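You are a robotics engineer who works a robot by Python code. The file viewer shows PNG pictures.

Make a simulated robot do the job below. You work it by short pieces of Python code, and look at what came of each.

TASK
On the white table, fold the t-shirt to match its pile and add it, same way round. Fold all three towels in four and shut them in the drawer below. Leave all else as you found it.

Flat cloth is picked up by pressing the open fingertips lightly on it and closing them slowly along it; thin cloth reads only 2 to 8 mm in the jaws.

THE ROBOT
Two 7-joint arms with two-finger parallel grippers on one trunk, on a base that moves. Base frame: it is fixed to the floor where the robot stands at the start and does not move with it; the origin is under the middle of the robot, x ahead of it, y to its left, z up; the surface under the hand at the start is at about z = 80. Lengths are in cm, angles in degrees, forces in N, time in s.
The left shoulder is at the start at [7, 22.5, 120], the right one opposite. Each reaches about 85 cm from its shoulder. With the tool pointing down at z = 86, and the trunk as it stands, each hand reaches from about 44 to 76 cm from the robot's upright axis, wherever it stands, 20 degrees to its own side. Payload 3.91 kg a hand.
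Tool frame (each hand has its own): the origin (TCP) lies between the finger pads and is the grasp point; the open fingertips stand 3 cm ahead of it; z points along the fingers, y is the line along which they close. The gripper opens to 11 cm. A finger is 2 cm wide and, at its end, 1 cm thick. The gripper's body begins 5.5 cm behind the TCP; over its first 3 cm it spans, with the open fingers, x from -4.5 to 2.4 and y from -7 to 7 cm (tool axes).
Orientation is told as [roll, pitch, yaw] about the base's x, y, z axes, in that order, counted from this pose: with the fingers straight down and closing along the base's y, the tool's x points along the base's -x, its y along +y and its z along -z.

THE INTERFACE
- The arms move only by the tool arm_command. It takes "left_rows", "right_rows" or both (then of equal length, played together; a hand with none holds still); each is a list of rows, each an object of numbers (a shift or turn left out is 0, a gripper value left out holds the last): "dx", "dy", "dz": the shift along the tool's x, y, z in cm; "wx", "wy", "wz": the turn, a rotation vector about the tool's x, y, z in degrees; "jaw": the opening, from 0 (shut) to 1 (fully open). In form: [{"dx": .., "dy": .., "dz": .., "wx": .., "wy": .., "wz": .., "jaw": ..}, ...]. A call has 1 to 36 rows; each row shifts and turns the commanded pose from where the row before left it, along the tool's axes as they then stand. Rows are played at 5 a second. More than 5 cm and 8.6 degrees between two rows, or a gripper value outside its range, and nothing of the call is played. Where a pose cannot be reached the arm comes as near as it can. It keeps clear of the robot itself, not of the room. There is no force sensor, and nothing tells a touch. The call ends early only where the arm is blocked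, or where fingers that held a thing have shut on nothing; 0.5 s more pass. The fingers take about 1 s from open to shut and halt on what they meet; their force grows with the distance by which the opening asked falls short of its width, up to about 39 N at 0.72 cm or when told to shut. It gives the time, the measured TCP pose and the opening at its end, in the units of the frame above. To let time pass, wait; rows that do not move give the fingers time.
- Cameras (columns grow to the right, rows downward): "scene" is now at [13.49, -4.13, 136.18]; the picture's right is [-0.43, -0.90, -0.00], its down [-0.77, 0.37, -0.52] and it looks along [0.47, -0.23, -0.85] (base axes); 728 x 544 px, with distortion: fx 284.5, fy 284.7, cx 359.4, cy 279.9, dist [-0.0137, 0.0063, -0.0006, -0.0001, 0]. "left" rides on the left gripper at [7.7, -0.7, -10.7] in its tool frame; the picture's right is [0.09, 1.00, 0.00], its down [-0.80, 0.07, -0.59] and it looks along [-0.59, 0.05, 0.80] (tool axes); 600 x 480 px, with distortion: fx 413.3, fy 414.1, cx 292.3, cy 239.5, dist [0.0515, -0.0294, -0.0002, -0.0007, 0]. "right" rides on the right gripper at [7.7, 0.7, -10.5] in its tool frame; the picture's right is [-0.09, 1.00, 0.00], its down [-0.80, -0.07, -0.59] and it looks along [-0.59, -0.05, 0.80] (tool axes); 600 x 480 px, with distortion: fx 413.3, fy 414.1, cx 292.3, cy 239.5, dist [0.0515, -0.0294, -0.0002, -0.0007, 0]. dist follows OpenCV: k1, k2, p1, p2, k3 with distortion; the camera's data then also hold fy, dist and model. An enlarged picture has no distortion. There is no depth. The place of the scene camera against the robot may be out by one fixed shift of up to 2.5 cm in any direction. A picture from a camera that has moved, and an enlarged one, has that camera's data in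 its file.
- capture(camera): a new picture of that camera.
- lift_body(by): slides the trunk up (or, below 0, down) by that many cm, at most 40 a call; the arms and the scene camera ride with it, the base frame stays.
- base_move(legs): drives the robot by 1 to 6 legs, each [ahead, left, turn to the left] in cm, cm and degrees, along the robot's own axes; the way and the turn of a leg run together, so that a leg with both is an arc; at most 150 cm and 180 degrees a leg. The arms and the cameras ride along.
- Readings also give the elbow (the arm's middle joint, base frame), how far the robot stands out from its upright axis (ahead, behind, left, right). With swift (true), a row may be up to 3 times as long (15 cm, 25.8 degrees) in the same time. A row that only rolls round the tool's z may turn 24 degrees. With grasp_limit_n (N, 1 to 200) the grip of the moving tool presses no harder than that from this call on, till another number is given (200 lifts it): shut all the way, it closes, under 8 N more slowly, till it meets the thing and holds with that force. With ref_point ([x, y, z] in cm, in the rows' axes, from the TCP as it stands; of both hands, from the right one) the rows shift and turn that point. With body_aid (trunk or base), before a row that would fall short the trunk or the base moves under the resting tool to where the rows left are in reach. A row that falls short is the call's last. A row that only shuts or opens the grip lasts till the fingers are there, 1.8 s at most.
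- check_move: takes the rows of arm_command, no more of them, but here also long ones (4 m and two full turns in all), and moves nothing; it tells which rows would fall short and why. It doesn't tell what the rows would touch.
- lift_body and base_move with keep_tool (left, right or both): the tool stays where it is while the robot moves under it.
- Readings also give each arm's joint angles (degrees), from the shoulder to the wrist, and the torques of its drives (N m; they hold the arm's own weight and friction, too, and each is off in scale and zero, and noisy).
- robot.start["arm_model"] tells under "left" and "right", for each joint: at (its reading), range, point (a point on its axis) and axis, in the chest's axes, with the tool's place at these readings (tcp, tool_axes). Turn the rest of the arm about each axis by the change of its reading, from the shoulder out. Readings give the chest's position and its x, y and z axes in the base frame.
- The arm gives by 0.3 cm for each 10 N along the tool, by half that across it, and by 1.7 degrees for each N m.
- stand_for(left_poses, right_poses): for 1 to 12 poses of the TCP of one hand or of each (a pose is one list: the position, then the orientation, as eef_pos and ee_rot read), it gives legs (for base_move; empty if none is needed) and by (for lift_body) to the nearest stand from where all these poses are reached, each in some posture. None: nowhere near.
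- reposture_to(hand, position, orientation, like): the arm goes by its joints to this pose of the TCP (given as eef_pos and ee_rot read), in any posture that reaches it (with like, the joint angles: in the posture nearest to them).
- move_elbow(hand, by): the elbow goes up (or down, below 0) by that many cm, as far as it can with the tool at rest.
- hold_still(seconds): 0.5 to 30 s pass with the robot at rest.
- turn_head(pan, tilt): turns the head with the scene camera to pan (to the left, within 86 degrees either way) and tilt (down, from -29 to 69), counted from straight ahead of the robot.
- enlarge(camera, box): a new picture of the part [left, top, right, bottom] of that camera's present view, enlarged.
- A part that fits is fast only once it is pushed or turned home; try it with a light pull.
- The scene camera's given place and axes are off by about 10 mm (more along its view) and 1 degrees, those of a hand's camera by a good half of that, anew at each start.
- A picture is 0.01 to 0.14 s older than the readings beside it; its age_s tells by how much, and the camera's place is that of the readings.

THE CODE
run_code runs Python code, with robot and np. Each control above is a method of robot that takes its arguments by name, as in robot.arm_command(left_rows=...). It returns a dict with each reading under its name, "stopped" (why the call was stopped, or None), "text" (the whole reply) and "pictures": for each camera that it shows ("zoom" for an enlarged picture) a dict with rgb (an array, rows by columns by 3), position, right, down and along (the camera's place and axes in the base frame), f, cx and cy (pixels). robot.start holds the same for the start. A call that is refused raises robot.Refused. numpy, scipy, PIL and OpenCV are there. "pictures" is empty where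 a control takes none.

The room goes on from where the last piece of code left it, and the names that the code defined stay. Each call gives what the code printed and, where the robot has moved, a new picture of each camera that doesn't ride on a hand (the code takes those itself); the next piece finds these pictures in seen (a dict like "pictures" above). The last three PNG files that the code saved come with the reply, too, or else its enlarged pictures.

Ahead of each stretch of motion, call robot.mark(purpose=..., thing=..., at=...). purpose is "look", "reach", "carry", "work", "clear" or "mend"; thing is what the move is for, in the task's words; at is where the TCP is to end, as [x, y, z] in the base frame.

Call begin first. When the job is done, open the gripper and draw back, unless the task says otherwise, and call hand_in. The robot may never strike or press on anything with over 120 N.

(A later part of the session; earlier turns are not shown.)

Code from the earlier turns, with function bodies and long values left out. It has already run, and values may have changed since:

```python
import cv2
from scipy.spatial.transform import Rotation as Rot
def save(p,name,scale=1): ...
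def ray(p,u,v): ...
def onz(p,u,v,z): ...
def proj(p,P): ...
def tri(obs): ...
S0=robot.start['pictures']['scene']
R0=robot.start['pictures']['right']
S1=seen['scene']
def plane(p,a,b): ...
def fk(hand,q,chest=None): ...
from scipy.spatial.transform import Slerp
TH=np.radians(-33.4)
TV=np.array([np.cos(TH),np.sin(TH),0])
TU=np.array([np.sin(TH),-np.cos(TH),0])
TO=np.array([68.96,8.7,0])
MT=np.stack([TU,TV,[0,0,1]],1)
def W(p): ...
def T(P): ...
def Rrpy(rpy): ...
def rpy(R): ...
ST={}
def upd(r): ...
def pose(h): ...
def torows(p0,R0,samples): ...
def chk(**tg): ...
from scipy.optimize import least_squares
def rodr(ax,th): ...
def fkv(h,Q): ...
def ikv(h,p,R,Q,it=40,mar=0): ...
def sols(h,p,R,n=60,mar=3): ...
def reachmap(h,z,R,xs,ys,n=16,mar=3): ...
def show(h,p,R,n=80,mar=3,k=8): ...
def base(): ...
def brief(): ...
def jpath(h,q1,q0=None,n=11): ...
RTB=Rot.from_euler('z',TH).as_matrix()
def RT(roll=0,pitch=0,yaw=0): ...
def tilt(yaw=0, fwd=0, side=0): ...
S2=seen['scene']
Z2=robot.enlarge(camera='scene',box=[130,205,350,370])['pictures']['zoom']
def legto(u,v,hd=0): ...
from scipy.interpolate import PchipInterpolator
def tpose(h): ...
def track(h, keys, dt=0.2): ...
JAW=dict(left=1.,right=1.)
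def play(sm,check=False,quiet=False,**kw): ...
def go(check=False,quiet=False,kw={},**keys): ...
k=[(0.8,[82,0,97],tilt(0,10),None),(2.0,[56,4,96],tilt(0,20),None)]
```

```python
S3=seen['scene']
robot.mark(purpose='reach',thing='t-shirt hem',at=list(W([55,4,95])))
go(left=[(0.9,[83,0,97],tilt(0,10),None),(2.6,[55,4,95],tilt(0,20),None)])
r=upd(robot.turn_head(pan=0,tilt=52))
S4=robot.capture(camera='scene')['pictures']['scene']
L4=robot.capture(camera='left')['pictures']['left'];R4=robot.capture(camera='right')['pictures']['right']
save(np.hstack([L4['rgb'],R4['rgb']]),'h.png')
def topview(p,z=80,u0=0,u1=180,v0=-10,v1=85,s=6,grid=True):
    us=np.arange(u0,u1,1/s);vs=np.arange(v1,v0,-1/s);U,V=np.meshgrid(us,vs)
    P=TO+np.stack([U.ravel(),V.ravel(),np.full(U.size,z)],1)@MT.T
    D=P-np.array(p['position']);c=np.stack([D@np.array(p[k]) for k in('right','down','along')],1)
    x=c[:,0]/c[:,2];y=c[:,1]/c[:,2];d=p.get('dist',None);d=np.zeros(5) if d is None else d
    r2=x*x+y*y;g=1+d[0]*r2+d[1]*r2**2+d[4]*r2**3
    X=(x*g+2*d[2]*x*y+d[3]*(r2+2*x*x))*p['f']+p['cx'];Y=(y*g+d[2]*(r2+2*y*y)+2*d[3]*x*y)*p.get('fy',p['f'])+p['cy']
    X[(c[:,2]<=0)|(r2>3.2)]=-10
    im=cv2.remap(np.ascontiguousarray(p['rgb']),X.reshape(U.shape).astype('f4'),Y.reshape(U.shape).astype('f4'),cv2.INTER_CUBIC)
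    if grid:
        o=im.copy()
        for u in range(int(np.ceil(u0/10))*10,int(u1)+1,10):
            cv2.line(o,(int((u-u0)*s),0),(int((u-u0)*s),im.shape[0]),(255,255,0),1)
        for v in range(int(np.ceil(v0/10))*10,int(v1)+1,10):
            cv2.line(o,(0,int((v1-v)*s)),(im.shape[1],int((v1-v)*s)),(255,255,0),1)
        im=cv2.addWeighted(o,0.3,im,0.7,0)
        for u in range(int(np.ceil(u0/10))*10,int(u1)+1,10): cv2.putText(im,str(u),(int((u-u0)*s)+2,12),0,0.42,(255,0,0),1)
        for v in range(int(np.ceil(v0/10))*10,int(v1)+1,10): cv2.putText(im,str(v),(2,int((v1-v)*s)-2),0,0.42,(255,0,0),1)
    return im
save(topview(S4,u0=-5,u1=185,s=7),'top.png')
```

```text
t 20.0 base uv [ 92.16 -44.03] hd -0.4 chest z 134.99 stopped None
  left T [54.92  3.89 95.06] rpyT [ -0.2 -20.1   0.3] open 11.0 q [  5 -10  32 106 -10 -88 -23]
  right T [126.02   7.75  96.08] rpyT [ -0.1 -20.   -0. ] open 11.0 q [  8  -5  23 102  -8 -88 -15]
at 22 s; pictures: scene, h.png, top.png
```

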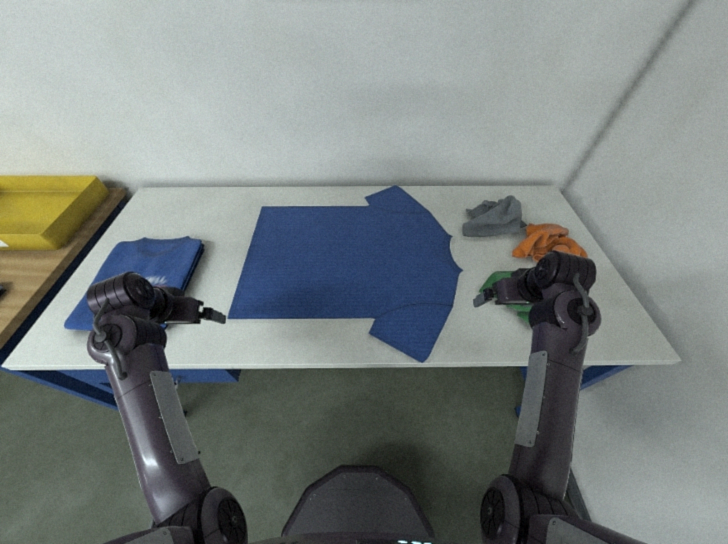

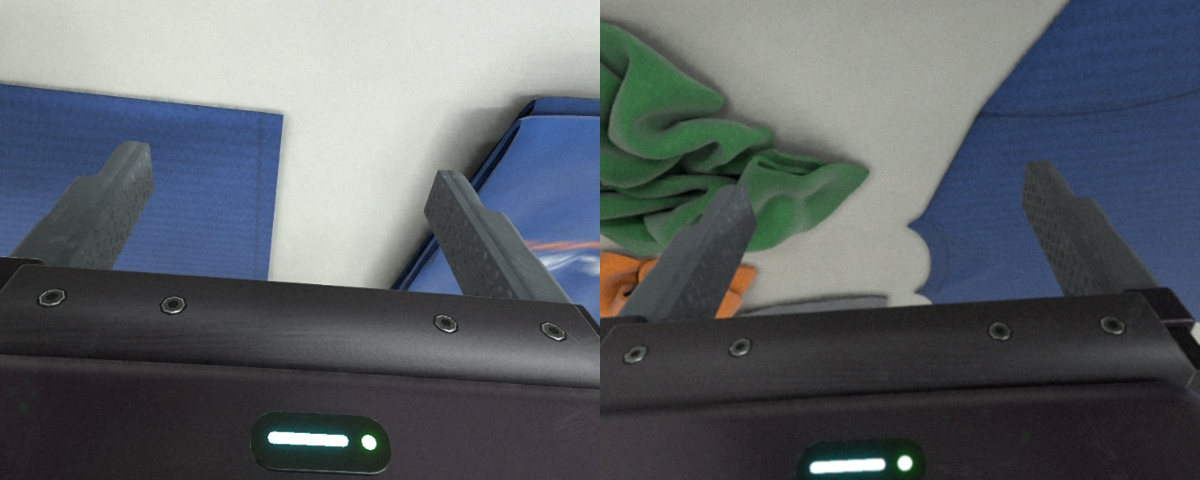

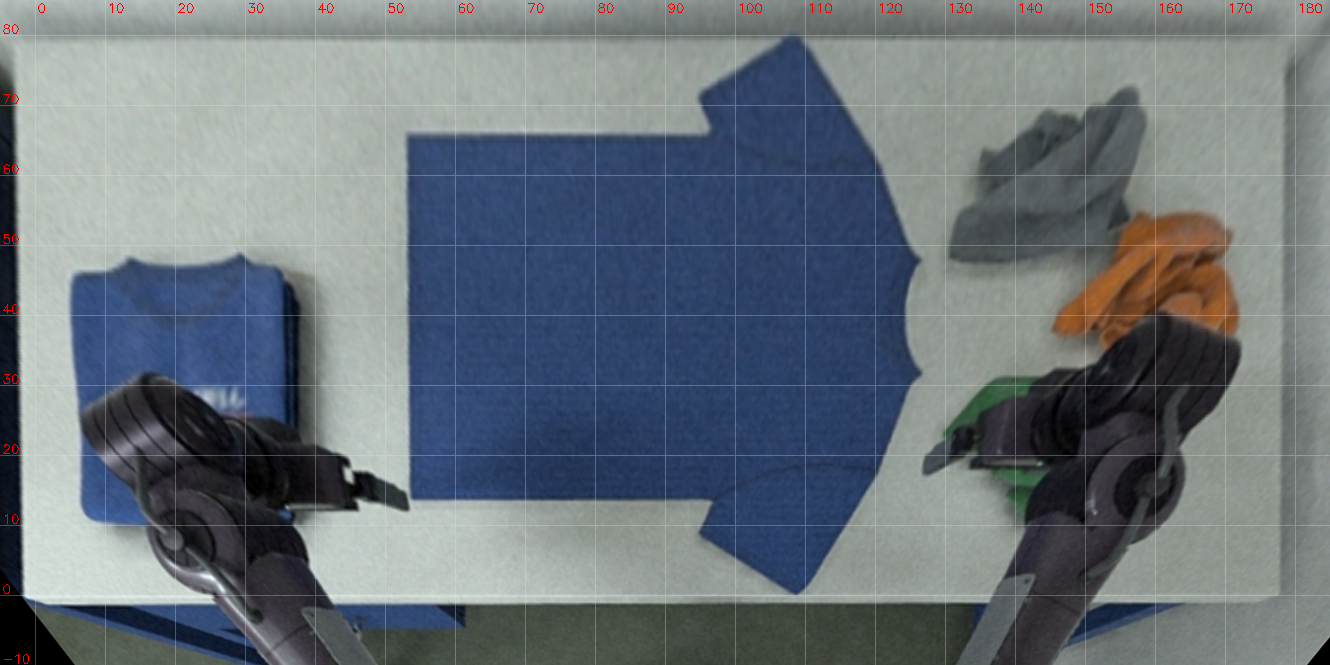

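```python
Za=robot.enlarge(camera='scene',box=[160,260,280,350])['pictures']['zoom']
Zb=robot.enlarge(camera='scene',box=[420,240,540,330])['pictures']['zoom']
Zc=robot.enlarge(camera='scene',box=[60,220,220,340])['pictures']['zoom']
def tips(h,st=None):
    p,R=pose(h);o=ST[h+'_opening']/2
    return [p+R@np.array([x,s*y,3]) for s in(-1,1) for x in(-1,1) for y in (o,o+1)]
def draw(p,pts,col=(255,0,0),r=2):
    im=p['rgb'].copy()
    for q in proj(p,pts): cv2.circle(im,(int(round(q[0])),int(round(q[1]))),r,col,-1)
    return im
save(draw(Za,tips('left')),'a.png');save(draw(Zb,tips('right')),'b.png')
save(np.hstack([draw(L4,tips('left')),draw(R4,tips('right'))]),'c.png',1.3)
print(T(onz(L4,283,115,80)),T(onz(S4,228,318,80)))
```

```text
[55.35 11.76 80.  ] [53.92 13.82 80.  ]
at 22 s; pictures: a.png, b.png, c.png
```

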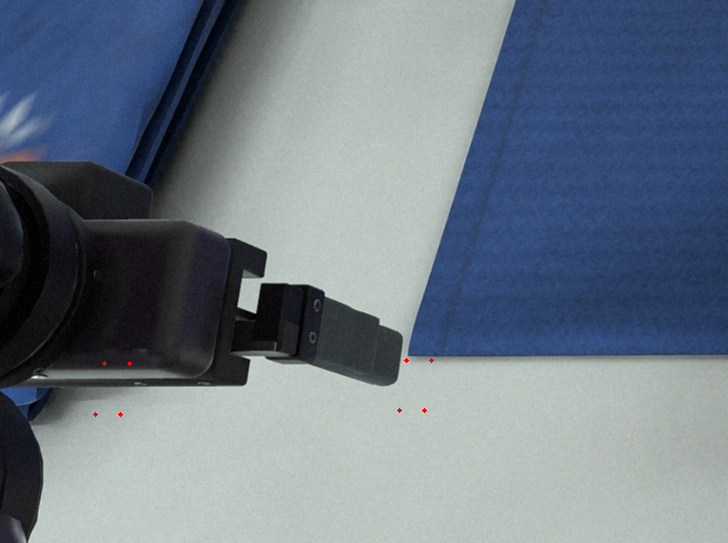

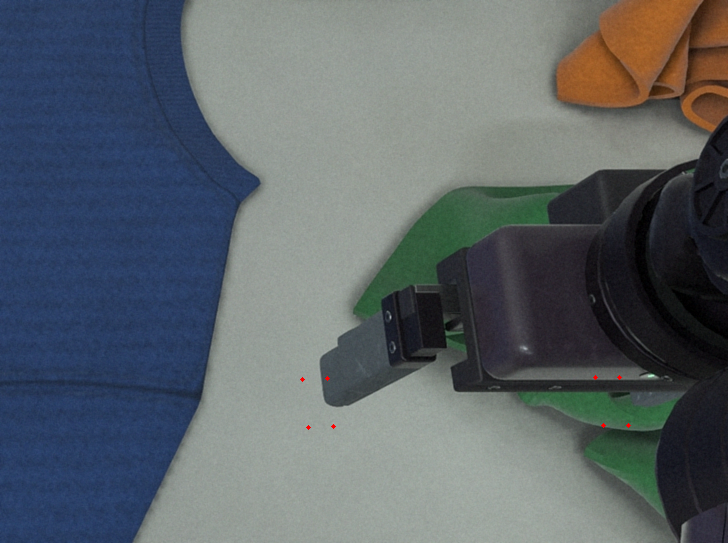

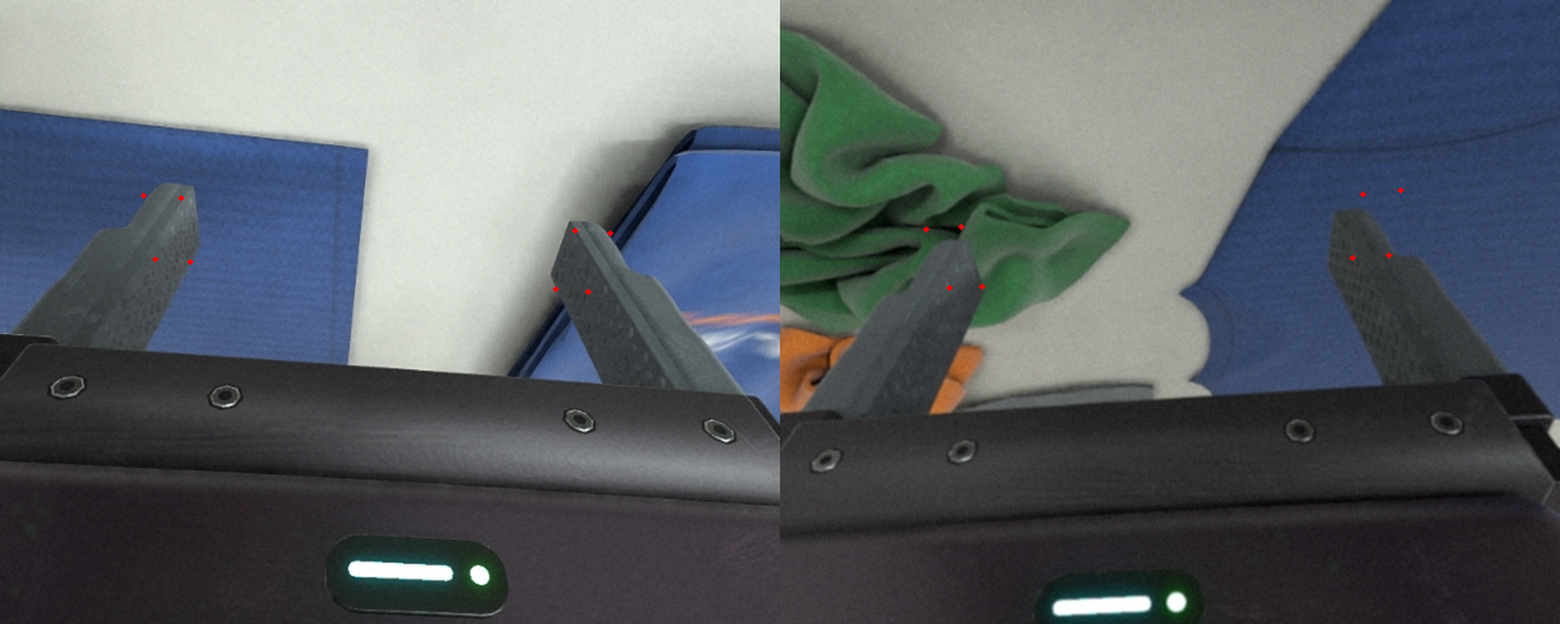

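```python
CAL=dict(scene=np.zeros(6),left=np.zeros(6),right=np.zeros(6))
def fix(p,cam,cal=None):
    c=(CAL if cal is None else cal)[cam]
    M=np.stack([p['right'],p['down'],p['along']],1).astype(float)
    q=dict(p); q['position']=np.array(p['position'])+M@c[:3]
    M2=M@Rot.from_rotvec(np.radians(c[3:])).as_matrix()
    q['right'],q['down'],q['along']=M2.T
    return q
PICS=dict(S0=(S0,'scene'),S1=(S1,'scene'),S2=(S2,'scene'),S3=(S3,'scene'),S4=(S4,'scene'),Za=(Za,'scene'),Zb=(Zb,'scene'),L4=(L4,'left'),R4=(R4,'right'),R0=(R0,'right'))
OBS=dict(
HN=[('L4',283,115),('R0',148,297),('Za',409,355)],
CN=[('Zb',260,183),('R4',306,225),('S3',210,345)],
CF=[('R4',311.5,293.5),('S4',452,236),('S2',154,305),('S3',176,324)],
SN=[('Zb',201,397),('R4',375,117)],
FL=[('S0',218,246),('S4',0,367)],
BL=[('S0',296,88),('S1',75,250),('S4',140,188)],
BR=[('S2',213,218),('S3',232,227),('S4',556,185)],
FR=[('S1',606,226),('S2',342,266),('S3',374,279),('S4',681,361)],
HF=[('S0',441,117),('S4',261,206)],
NT=[('S2',205,414),('S3',245,453),('S4',422,362)],
NI=[('S2',130,451),('S4',369,333),('S0',615,261)],
FI=[('S2',7,346),('S3',24,372),('S4',365,198)],
FT=[('S2',44,306),('S3',62,326),('S4',397,185)])
def tp(h,y):
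    p,R=pose(h);return p+R@np.array([0,y,3.])
FIX=[('Za',tp('left',-6.4),400,358.5,4),('Zb',tp('right',6.4),323,380,4),
('L4',tp('left',-5.5),196.5/1.3,215/1.3,3),('L4',tp('left',5.5),560.5/1.3,248.5/1.3,3),
('R4',tp('right',-5.5),194.5/1.3,263/1.3,3),('R4',tp('right',5.5),551.5/1.3,239.5/1.3,3)]
def ba(zfix=None):
    names=list(OBS)
    def un(x): return dict(scene=x[:6],left=x[6:12],right=x[12:18]),x[18],x[19:].reshape(-1,2)
    def res(x):
        cal,z,P=un(x);F={k:fix(p,c,cal) for k,(p,c) in PICS.items()};o=[]
        for n,pp in zip(names,P):
            for k,u,v in OBS[n]: o+=list((proj(F[k],W([pp[0],pp[1],z]))[0]-[u,v])/(3 if k[0]=='Z' else 1.2))
        for k,P3,u,v,s in FIX: o+=list((proj(F[k],P3)[0]-[u,v])/s)
        o+=list(x[:6]/[1.2,1.2,1.6,1,1,1])+list(x[6:12]/[.5,.5,.8,.6,.6,.6])+list(x[12:18]/[.5,.5,.8,.6,.6,.6])
        o.append((z-80)/3 if zfix is None else (z-zfix)/0.03)
        return np.array(o)
    x0=np.r_[np.zeros(18),80,np.array([T(onz(PICS[OBS[n][0][0]][0],*OBS[n][0][1:],80))[:2] for n in names]).ravel()]
    s=least_squares(res,x0,loss='soft_l1');cal,z,P=un(s.x)
    cov=np.linalg.inv(s.jac.T@s.jac)
    print('z',z,'+-',np.sqrt(cov[18,18]),'cost',s.cost);print(cal);print(dict(zip(names,P.round(1).tolist())));print(s.fun.round(1))
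    return cal,z,dict(zip(names,P))
cal,ZT,PT=ba()
```

```text
z 80.401127698653 +- 0.2738860891103877 cost 20.63261429662541
{'scene': array([ 0.25,  0.61,  1.4 , -0.48, -0.02, -0.28]), 'left': array([-0.12,  0.48, -0.59,  0.1 ,  0.16, -0.13]), 'right': array([ 0.33, -0.17, -1.36, -0.23, -0.04, -0.41])}
{'HN': [55.4, 11.7], 'CN': [125.8, 29.3], 'CF': [125.9, 44.8], 'SN': [120.1, 16.4], 'FL': [1.9, -2.0], 'BL': [1.4, 73.9], 'BR': [175.9, 73.3], 'FR': [175.2, -1.1], 'HF': [55.1, 61.7], 'NT': [109.1, -1.0], 'NI': [95.5, 7.2], 'FI': [95.1, 67.0], 'FT': [108.3, 76.2]}
[ 0.2 -0.2 -0.1  0.3  0.5  0.3 -0.3  0.6 -0.1  0.2 -0.3 -0.7 -0.1  0.2  1.1  0.7 -1.5 -0.   0.   0.5  0.4 -2.1  0.2 -0.6 -0.3  0.1  0.2  0.   0.2 -0.2  0.
  0.4 -0.2 -0.2 -0.8 -0.3 -1.5  0.1  2.3  3.3  0.4 -0.2 -0.  -0.8 -1.1 -0.3 -0.3  0.9 -1.   0.   1.3  0.2 -0.6  1.1 -0.5 -0.6  1.7  0.6 -0.   0.3  1.   0.5
 -0.2 -0.7  0.2 -0.1 -0.2  0.3  0.2 -0.2  1.1 -0.1 -0.3  0.2 -0.6 -0.5  0.7 -0.6 -2.1 -0.1 -0.3  0.7 -0.  -0.2  0.6  0.  -0.3 -0.3  0.2  0.5  0.9 -0.5 -0.
 -0.3 -0.2  1.  -0.7  0.2  0.3 -0.2  0.7 -0.3 -1.7 -0.4 -0.1 -0.7  0.1]
at 22 s; pictures: none, as the robot has not moved
```

```python
CAL.update(cal)
def cap(c='scene'): return fix(robot.capture(camera=c)['pictures'][c],c)
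def zoom(box,c='scene'): return fix(robot.enlarge(camera=c,box=[int(b) for b in box])['pictures']['zoom'],c)
fS0,fS1,fS4,fZc=[fix(p,'scene') for p in(S0,S1,S4,Zc)]
for a,b in (((325,135),(135,237)),):
    pass
ims=[topview(p,z=84.5,u0=0,u1=50,v0=0,v1=55,s=10) for p in(fS0,fS1,fZc)]
save(np.hstack(ims),'a.png'); save(Zc,'b.png',1.5)
save(topview(fS4,z=80.4,u0=45,u1=180,v0=-10,v1=80,s=9),'c.png')
```

```text
at 22 s; pictures: a.png, b.png, c.png
```

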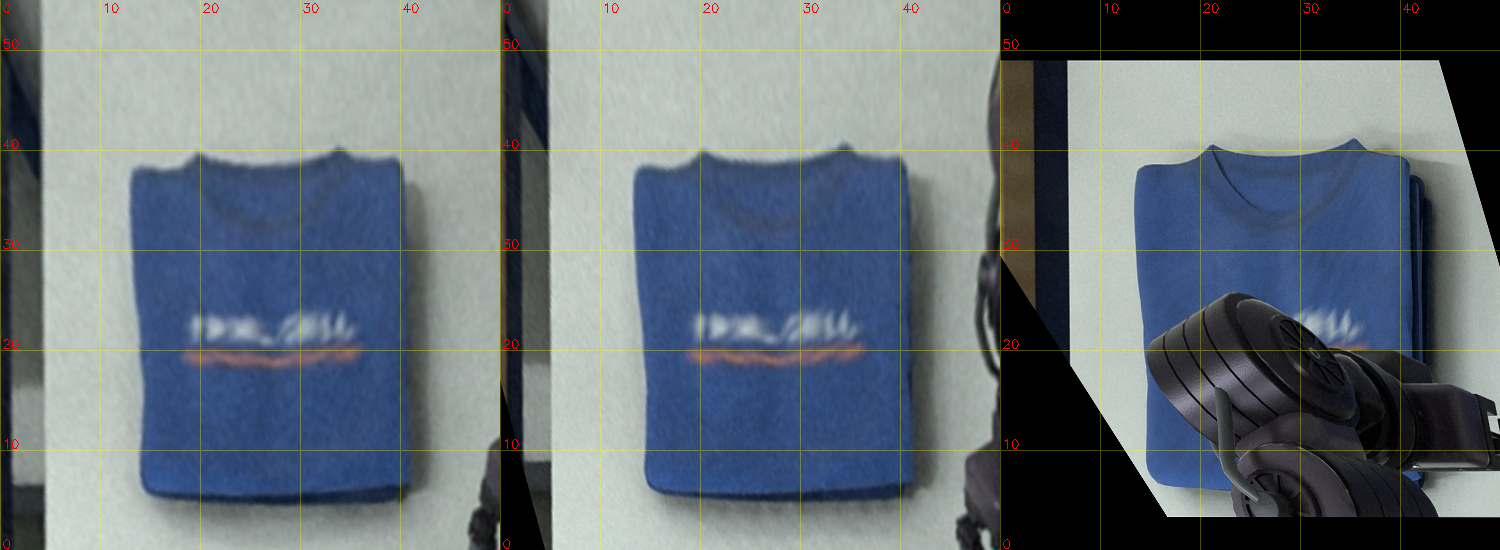

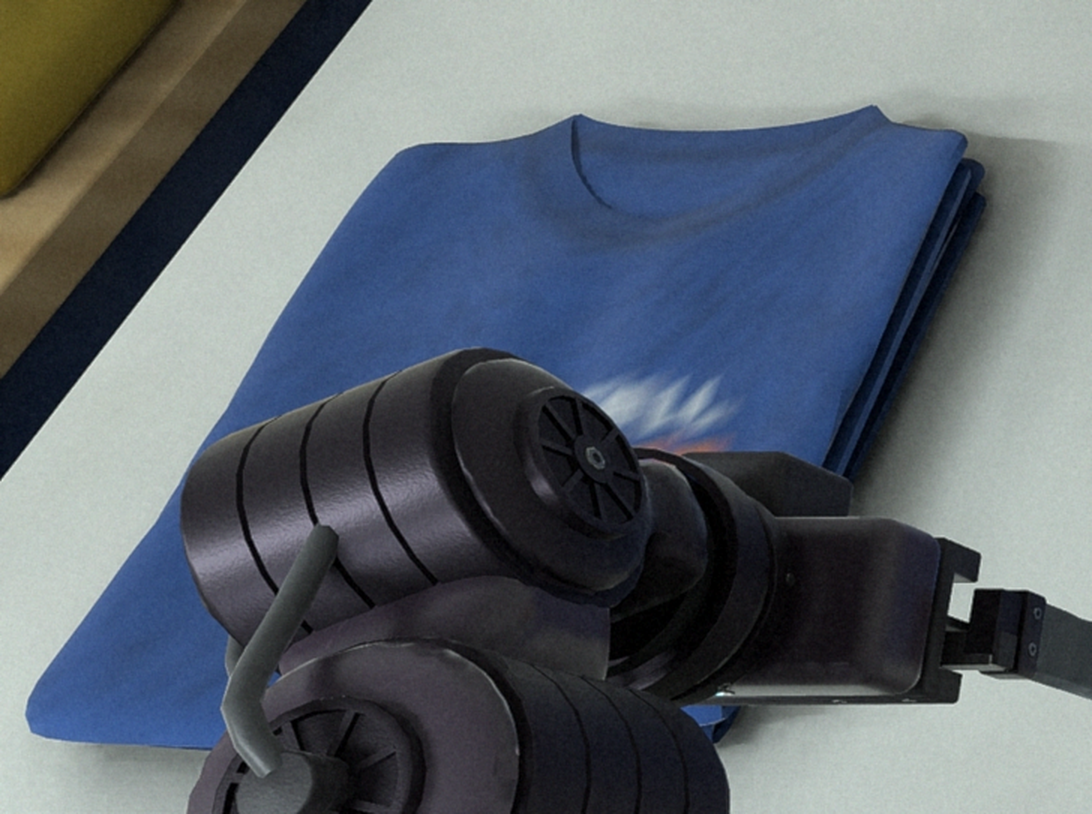

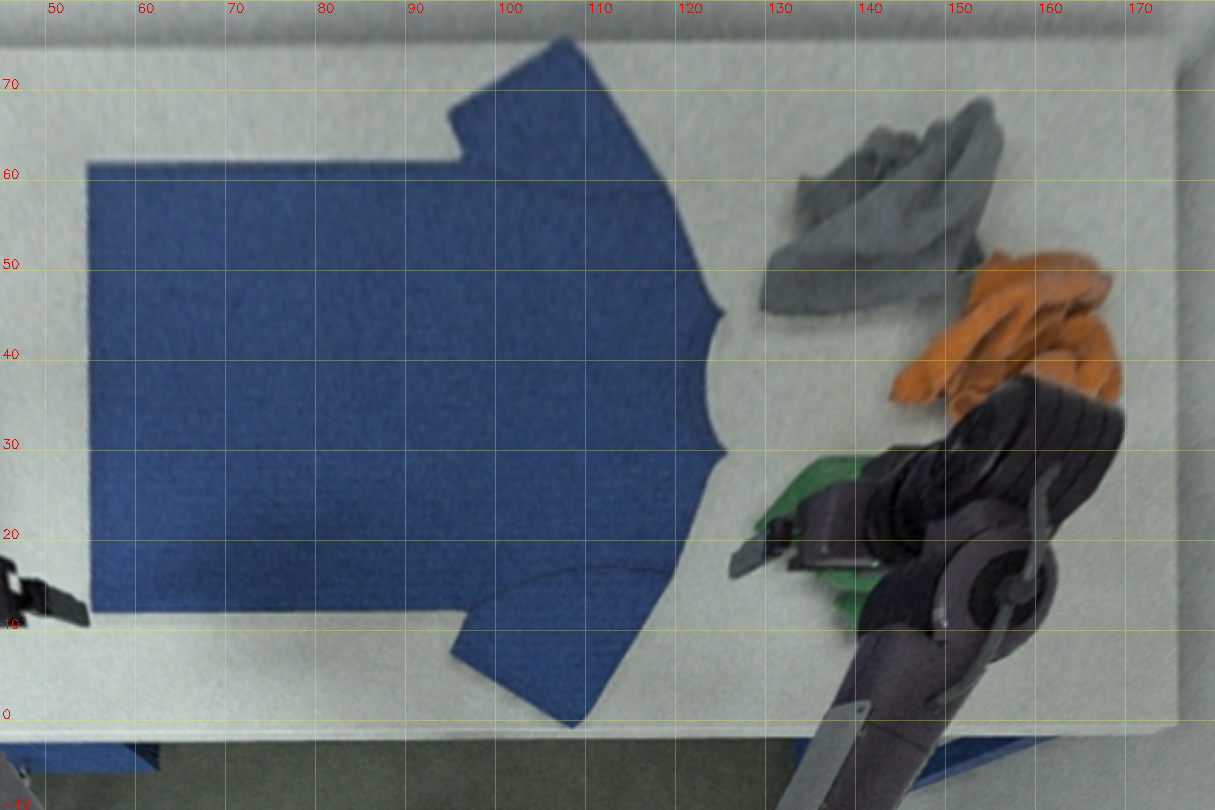

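```python
ZT=80.4
def tipat(p,R): # TCP for a fingertip-centre at table position p (z above the table)
    return np.array([p[0],p[1],ZT+p[2]])-3*(MT.T@R[:,2])
def ck(h,l): return chk(**{h:[(W(tipat(p,R)),R) for p,R in l]})
for yl in(-90,90):
    print('left',yl,ck('left',[([57.5,15,3],tilt(yl)),([57.5,15,0],tilt(yl)),([57.5,-4,3],tilt(yl)),([57.5,4,7],tilt(yl)),([57.5,11,1],tilt(yl,-20))]))
    print('right',yl,ck('right',[([107.5,4.3,3],tilt(yl)),([107.5,4.3,0],tilt(yl)),([107.5,-8,4],tilt(yl)),([107.5,-14,5],tilt(yl)),([107.5,4,17],tilt(yl,10)),([107.5,21,1],tilt(yl,10))]))
```

```text
left -90 every row is in reach
right -90 every row is in reach
left 90 every row is in reach
right 90 every row is in reach
at 22 s; pictures: scene
```

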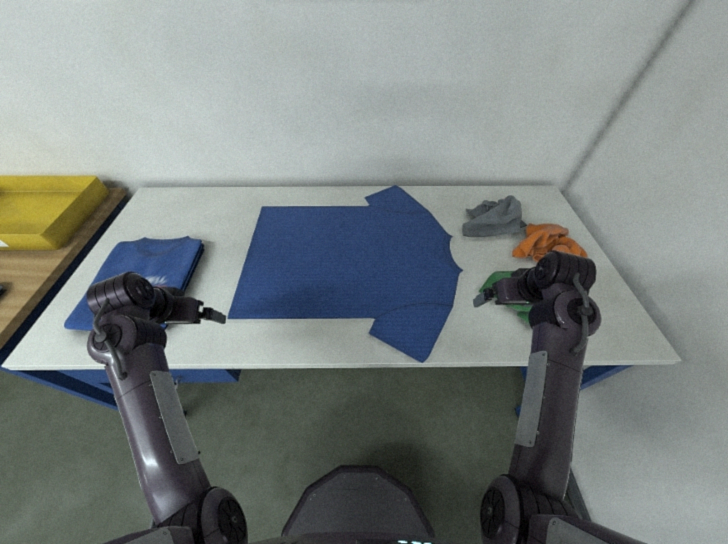

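```python
def K(t,p,R,j=None): return (t,tipat(p,R),R,None if j is None else j/11.)
def hands(name='h.png',scale=1):
    global HL,HR
    HL=cap('left');HR=cap('right');save(np.hstack([HL['rgb'],HR['rgb']]),name,scale)
robot.mark(purpose='reach',thing='t-shirt near edge',at=list(W([57.5,15,83.4])))
RL=tilt(-90);RR=tilt(90)
go(left=[K(3.4,[57.5,15,1.5],RL,4.5)],right=[K(3.4,[107.5,4.3,1.5],RR,4.5)])
hands()
print(ST['left_joint torques'],ST['right_joint torques'])
save(np.hstack([topview(HL,ZT,48,68,5,25,25),topview(HR,ZT,98,118,-5,15,25)]),'a.png')
```

```text
t 26.2 base uv [ 92.16 -44.03] hd -0.4 chest z 134.99 stopped None
  left T [57.53 14.99 84.96] rpyT [  0.1   0.1 -90.3] open 4.5 q [ 34  13   8  46 -36 -79 -69]
  right T [107.63   4.28  84.83] rpyT [ 0.1 -0.2 90. ] open 4.5 q [ 10  -1  -3  81 -38 -90 -49]
[14.63, 4.26, 1.95, 6.45, -0.01, -0.04, 0.08] [8.52, -1.77, -0.51, 8.6, 0.03, 0.16, -0.15]
at 26 s; pictures: scene, h.png, a.png
```

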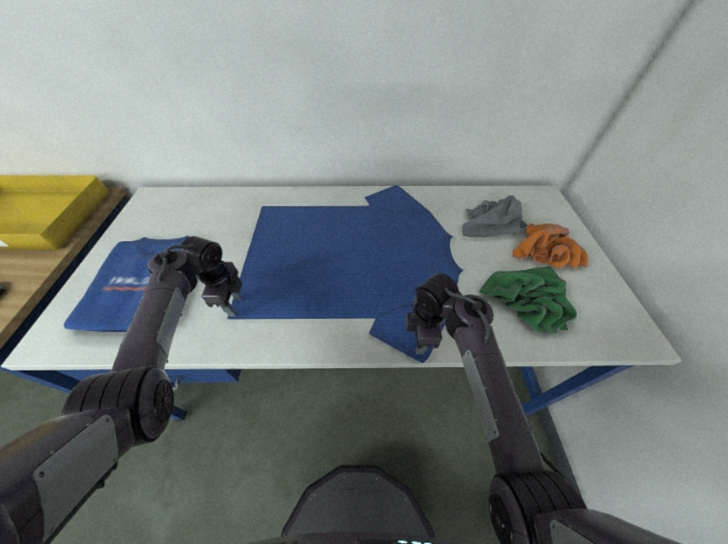

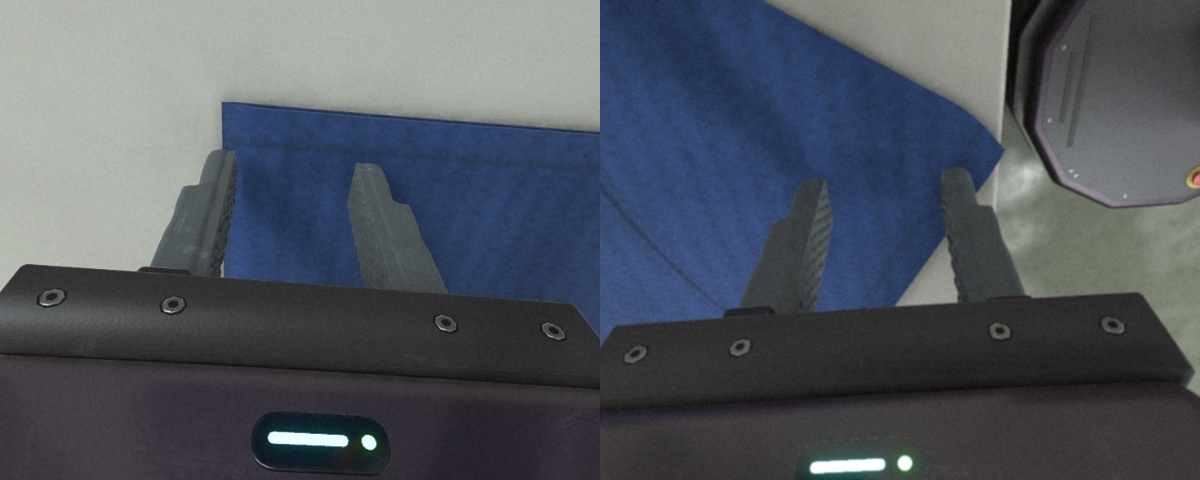

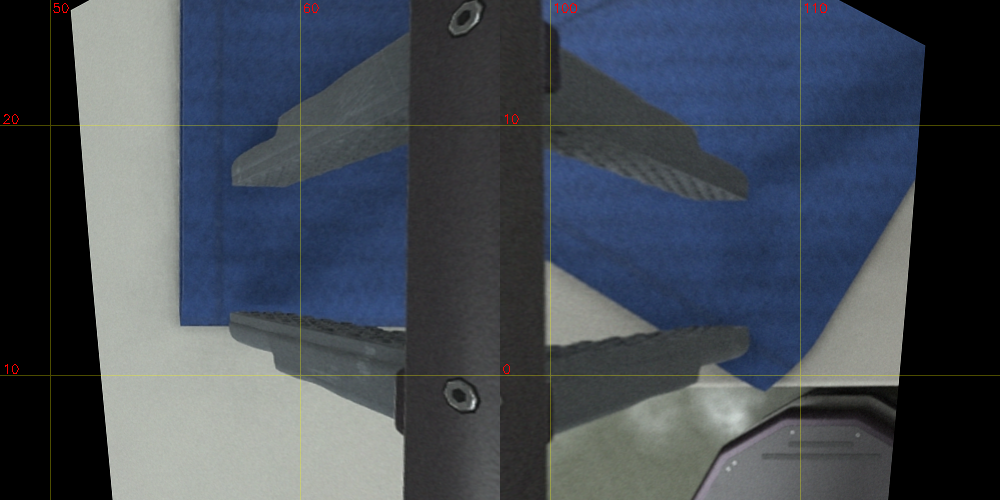

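```python
def force(h,tau0):
    q=np.array([ST[h+'_joint angles']]);x,R,P,A=fkv(h,q)
    J=np.cross(A[0],x[0]-P[0])/100
    d=np.array(ST[h+'_joint torques'])-tau0
    F=-np.linalg.lstsq(J,d,rcond=None)[0]
    C=np.array(ST['chest axes']).T
    return MT.T@C@F
def taus(): return {h:np.array(ST[h+'_joint torques']) for h in('left','right')}
t0=taus()
for z in(0.2,-0.2):
    go(left=[K(0.6,[57.5,15.4,z],RL)],right=[K(0.6,[107.6,4.5,z],RR)],quiet=True)
    print(z,[(round(ST[h+'_eef_pos'][2]-3-ZT,2),force(h,t0[h]).round(1)) for h in('left','right')])
    if min(force(h,t0[h])[2] for h in t0)>5: break
hands()
```

```text
0.2 [(0.18, array([ 0.7, -0.3, -0.2])), (0.24, array([-0.6,  0.5, -1. ]))]
-0.2 [(-0.13, array([-0.1,  0.9,  1. ])), (-0.13, array([-0.1, -2.3,  3.6]))]
at 28 s; pictures: scene, h.png
```

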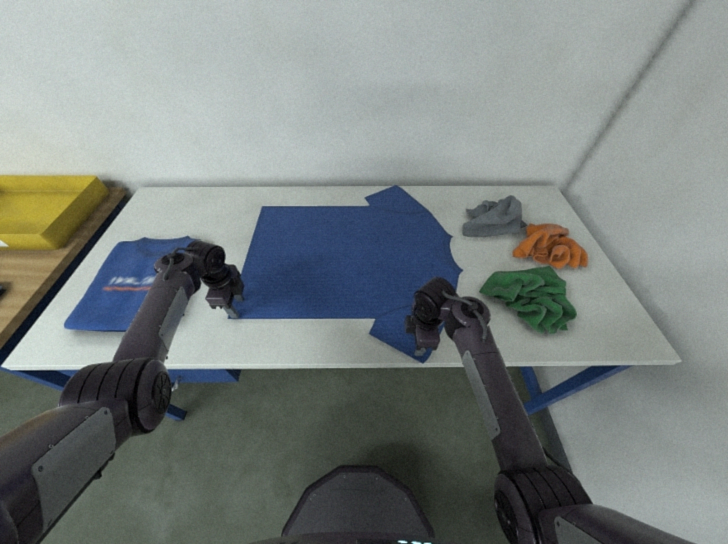

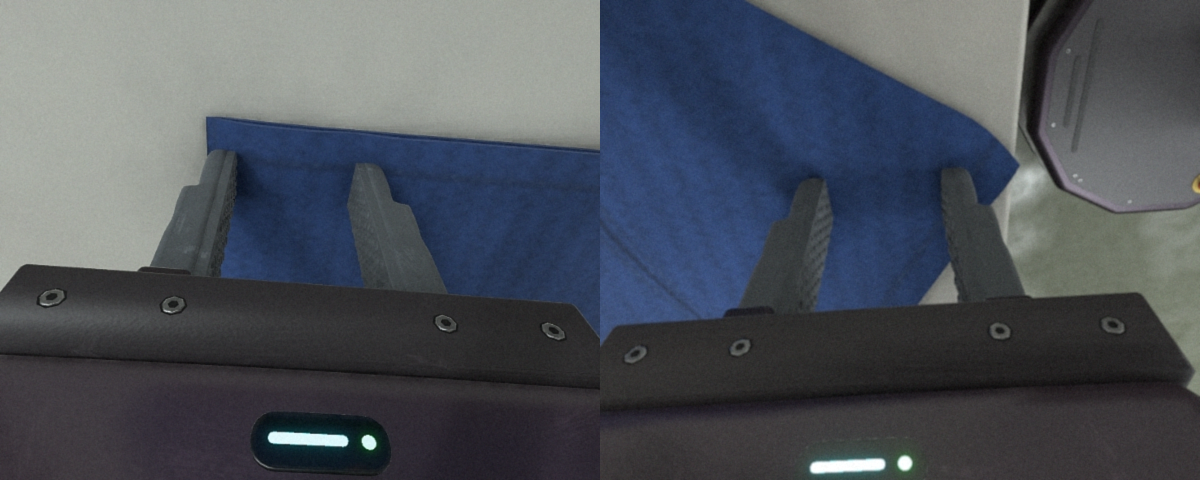

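```python
go(left=[K(0.4,[57.5,15.4,-0.45],RL)],right=[K(0.4,[107.6,4.5,-0.35],RR)],quiet=True)
def fz(): print([(round(ST[h+'_eef_pos'][2]-3-ZT,2),force(h,t0[h]).round(1),ST[h+'_opening']) for h in('left','right')])
fz()
if min(force(h,t0[h])[2] for h in t0)>3:
    go(left=[(1.6,None,None,0),(2.0,None,None,0)],right=[(1.6,None,None,0),(2.0,None,None,0)]); fz()
hands()
```

```text
[(-0.18, array([-0. , -0.6,  5.8]), 4.5), (-0.16, array([ 0.6, -5.1,  9.5]), 4.5)]
t 33.9 base uv [ 92.16 -44.03] hd -0.4 chest z 135.0 stopped None
  left T [57.56 15.46 83.24] rpyT [  0.4   0.  -90.1] open 0.35 q [ 36  14   5  40 -33 -74 -70]
  right T [107.63   4.54  83.25] rpyT [ 0.   0.  90.1] open 0.33 q [ 11   1  -5  77 -37 -87 -48]
[(-0.16, array([0.3, 0.8, 6.2]), 0.35), (-0.15, array([-0.7, -1.9,  6.6]), 0.33)]
at 34 s; pictures: scene, h.png
```

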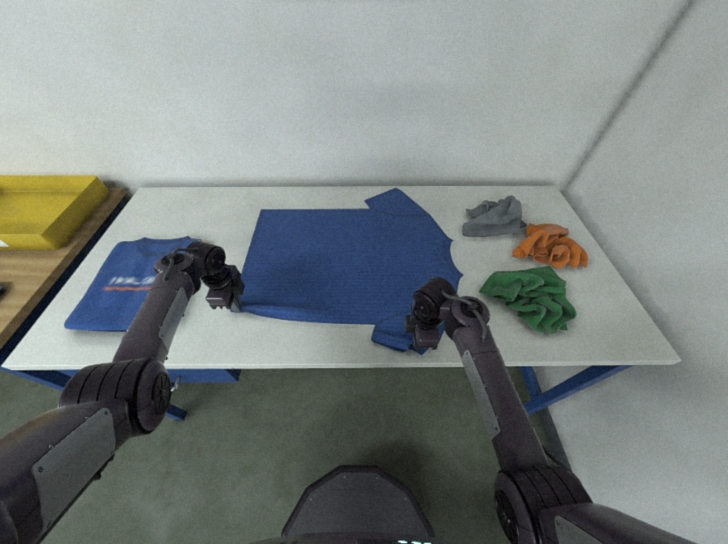

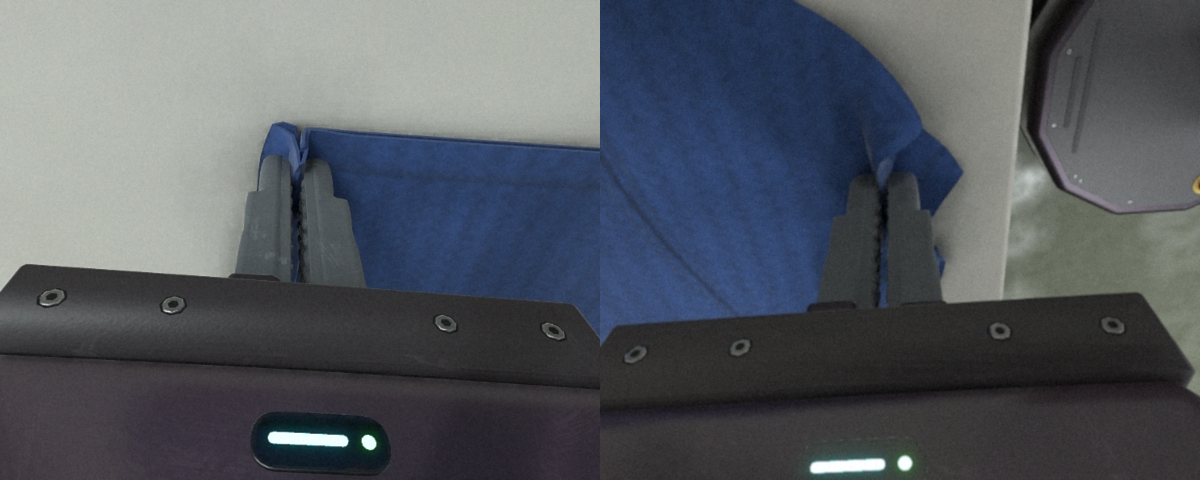

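```python
LAG=dict(left=np.array([0,0,-0.29]),right=np.array([0,0,-0.2]))
ZT=80.25
_pose=pose
def play(sm,check=False,quiet=False,**kw):
    n=max(len(v) for v in sm.values())
    sm={h:list(v)+[v[-1]]*(n-len(v)) for h,v in sm.items()}
    rows={h:torows(*cpose(h),v) for h,v in sm.items()}
    mx=max(np.linalg.norm([r['dx'],r['dy'],r['dz']]) for v in rows.values() for r in v)
    mr=max(np.linalg.norm([r['wx'],r['wy'],r['wz']]) for v in rows.values() for r in v)
    if check:
        k=int(np.ceil(n/36)); idx=sorted(set(list(range(k-1,n,k))+[n-1]))[-36:]
        return 'n %d step %.1f turn %.1f: '%(n,mx,mr)+robot.check_move(**{h+'_rows':torows(*cpose(h),[v[i] for i in idx]) for h,v in sm.items()})['text']
    assert kw.get('swift') or (mx<=5 and mr<=8.6),(mx,mr)
    nc=int(np.ceil(n/36)); cut=np.linspace(0,n,nc+1).astype(int)
    for a,b in zip(cut[:-1],cut[1:]):
        r=upd(robot.arm_command(**{h+'_rows':v[a:b] for h,v in rows.items()},**kw))
        for h in sm:
            if sm[h][b-1][2] is not None: JAW[h]=float(sm[h][b-1][2])
        if r['stopped']: print('STOPPED',r['stopped']); break
    for h in sm:
        d=sm[h][-1][0]-pose(h)[0]; e=np.linalg.norm(d)
        LAG[h]=np.array([0,0,d[2]]) if (not r['stopped'] and -1.2<d[2]<-0.12 and pose(h)[0][2]<ZT+9) else np.zeros(3)
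        if e>0.45: print('  off',h,-MT.T@d)
    if not quiet: brief()
    return r
def cpose(h):
    p,R=pose(h); return p+LAG[h],R
def tpose(h):
    p,R=cpose(h); return T(p),R
def tip(h):
    p,R=pose(h); return T(p+3*R[:,2])-[0,0,ZT]
def see(u0=45,u1=140,v0=-20,v1=80,s=9,z=None,box=None,name='top.png'):
    global SC
    SC=cap() if box is None else zoom(box)
    save(topview(SC,ZT+0.3 if z is None else z,u0,u1,v0,v1,s),name); return SC
robot.mark(purpose='work',thing='t-shirt: fold near side',at=list(W([57.5,10,85])))
kl=[K(0.6,[57.4,14.5,1.5],RL),K(3.0,[57.1,-3,2.5],RL)];kr=[K(0.6,[107.7,3.6,1.5],RR),K(3.0,[107.9,-13.7,3.5],RR)]
print(go(check=True,left=kl,right=kr))
go(left=kl,right=kr)
see();hands()
```

```text
n 15 step 2.1 turn 0.2: every row is in reach
t 37.7 base uv [ 92.16 -44.03] hd -0.4 chest z 134.99 stopped None
  left T [57.04 -3.14 85.79] rpyT [ -0.5  -0.1 -90.2] open 0.35 q [  3  -3  34  92 -58 -95 -66]
  right T [107.91 -13.76  86.67] rpyT [ 0.1  0.  90.1] open 0.33 q [-24   0  -2 116 -44 -92 -44]
at 38 s; pictures: scene, top.png, h.png
```

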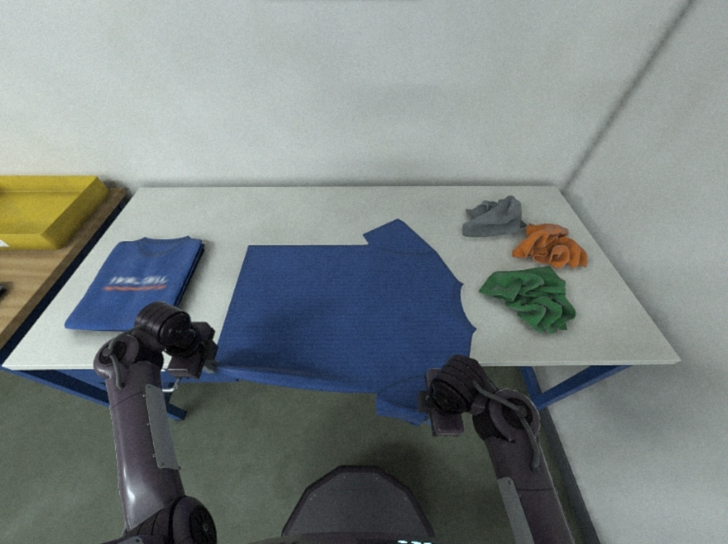

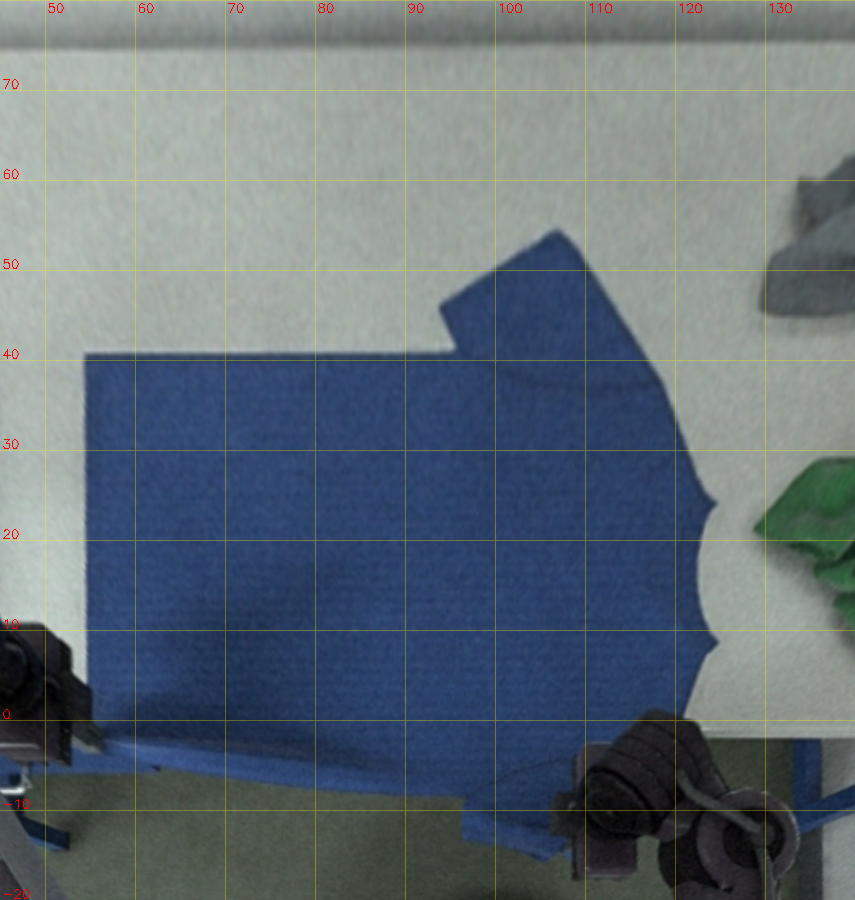

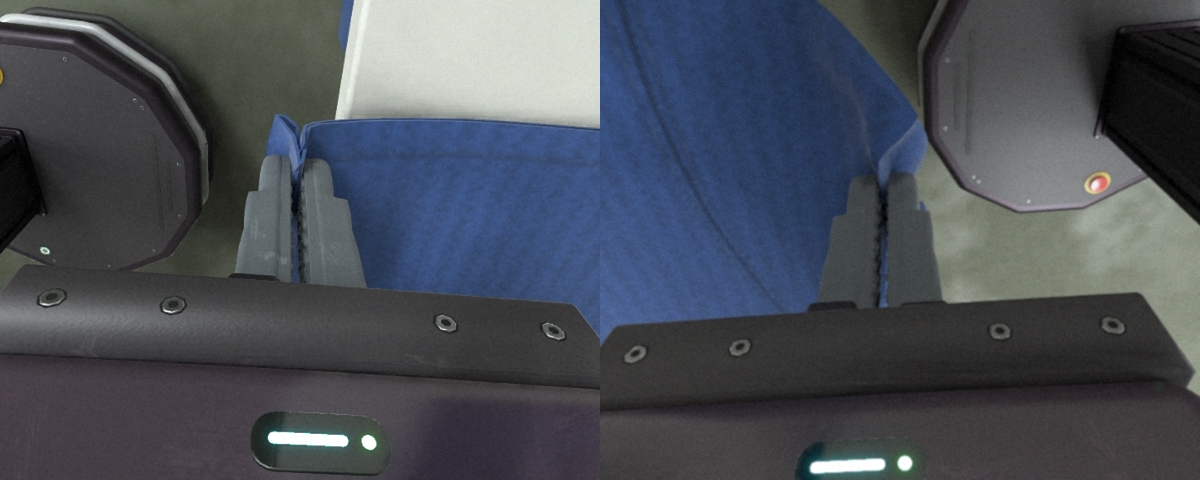

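```python
def arc(u,vf,r,a0,a1,T_,sgn,yaw,f0,f1,zend,n=8,sh=0.88,z0=None):
    ks=[]
    for i in range(1,n+1):
        s=i/n; a=np.radians(a0+(a1-a0)*s)
        rr=r[0]+(r[1]-r[0])*s
        rr*=1-(1-sh)*np.sin(a)**2
        uu=u[0]+(u[1]-u[0])*s
        ks.append(K(round(T_*s,2),[uu,vf-sgn*rr*np.cos(a),rr*np.sin(a)+zend*s],tilt(yaw,f0+(f1-f0)*s)))
    return ks
kl=arc((57.1,57.1),2.6,(6.4,5.1),22,180,4.0,1,-90,0,-20,1.2,sh=0.95)
kr=arc((107.9,107.6),2.6,(16.8,16.0),12,180,4.0,1,90,0,0,1.4,sh=0.92)
print(go(check=True,left=kl,right=kr))
go(left=kl,right=kr)
see(v0=-10,v1=60,box=[190,190,520,400]);hands();save(SC,'a.png',1.4)
```

```text
n 20 step 3.2 turn 1.3: every row is in reach
t 43.5 base uv [ 92.16 -44.03] hd -0.4 chest z 134.97 stopped None
  left T [57.15  8.85 84.26] rpyT [-19.5   0.1 -90. ] open 0.35 q [ 36  12  13  38 -39 -96 -68]
  right T [107.63  18.68  84.65] rpyT [-0.2  0.1 90. ] open 0.33 q [ 41  -3  -7  37 -11 -77 -72]
at 44 s; pictures: scene, top.png, h.png, a.png
```

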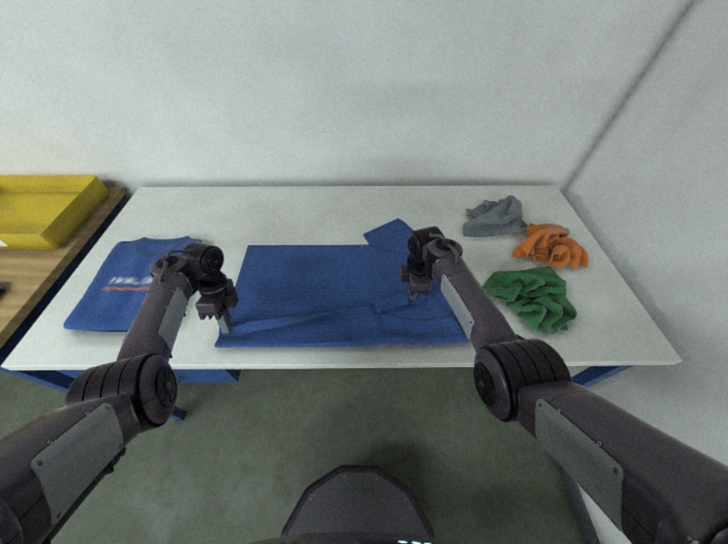

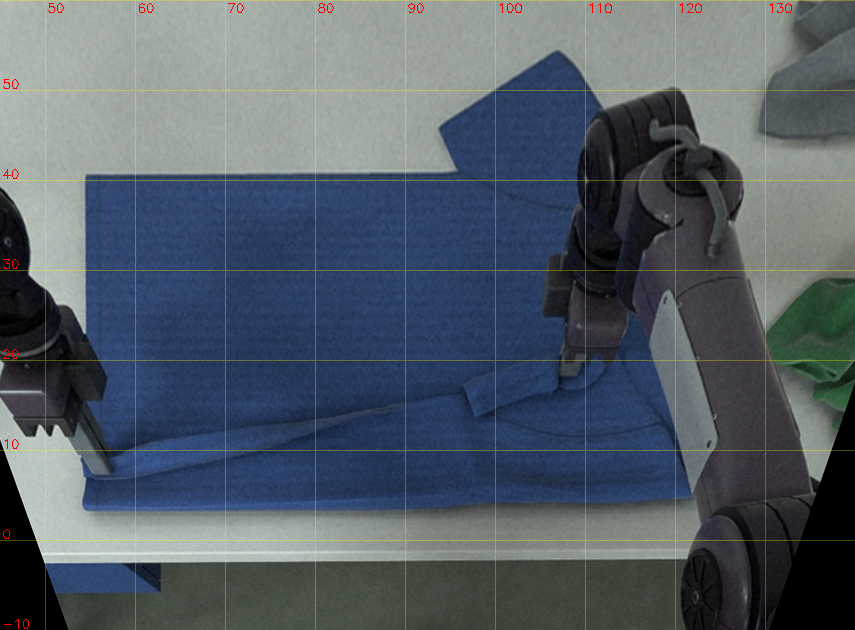

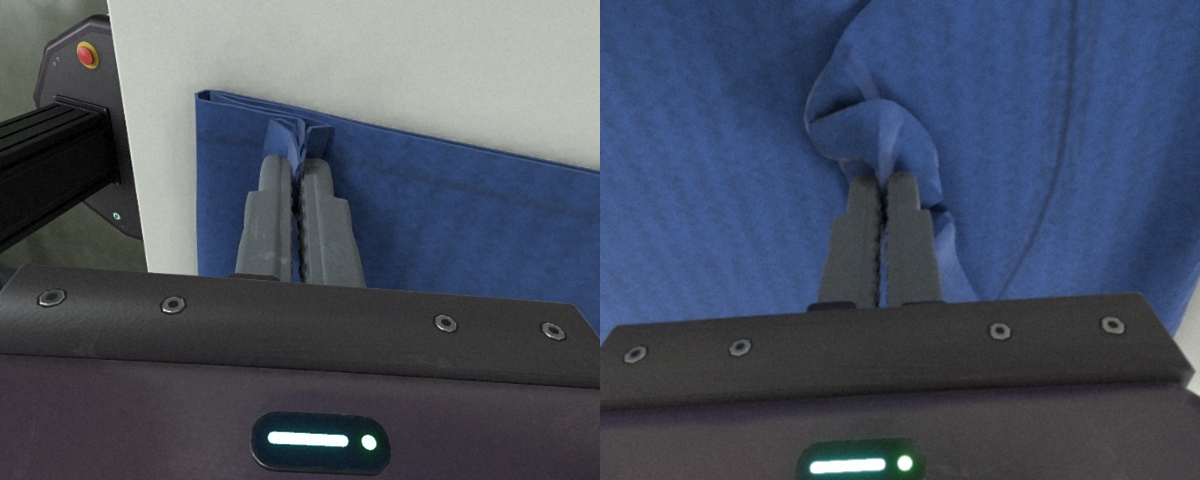

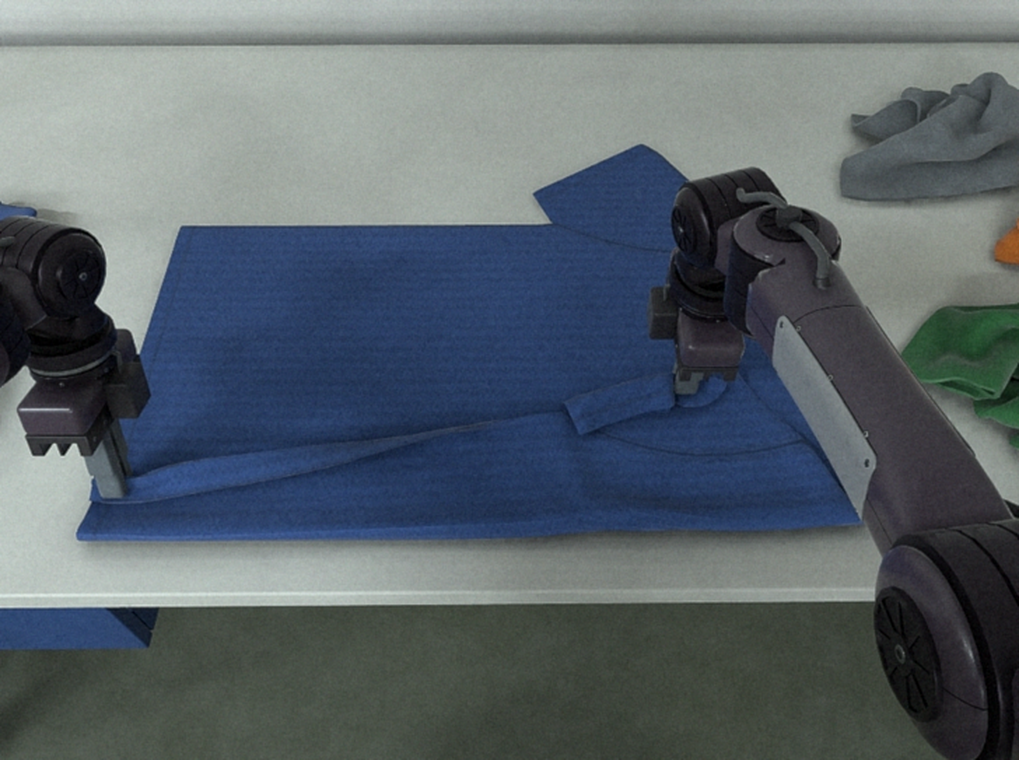

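```python
go(left=[K(0.8,[57.1,6.0,2.2],tilt(-90,-25)),K(1.4,[57.1,6.2,1.2],tilt(-90,-28))],right=[K(0.8,[107.6,14.6,3.6],tilt(90,-8)),K(1.4,[107.6,15.2,1.4],tilt(90,-12))])
see(v0=-10,v1=60,box=[190,190,520,400]);hands()
```

```text
t 45.5 base uv [ 92.16 -44.03] hd -0.4 chest z 134.97 stopped None
  left T [57.02  7.7  84.11] rpyT [-28.2  -0.2 -89.8] open 0.35 q [ 44  13   9  25 -34 -98 -72]
  right T [107.58  15.96  84.49] rpyT [12.1 -0.1 90. ] open 0.33 q [ 48  -4  -4  24 -11 -84 -74]
at 46 s; pictures: scene, top.png, h.png
```

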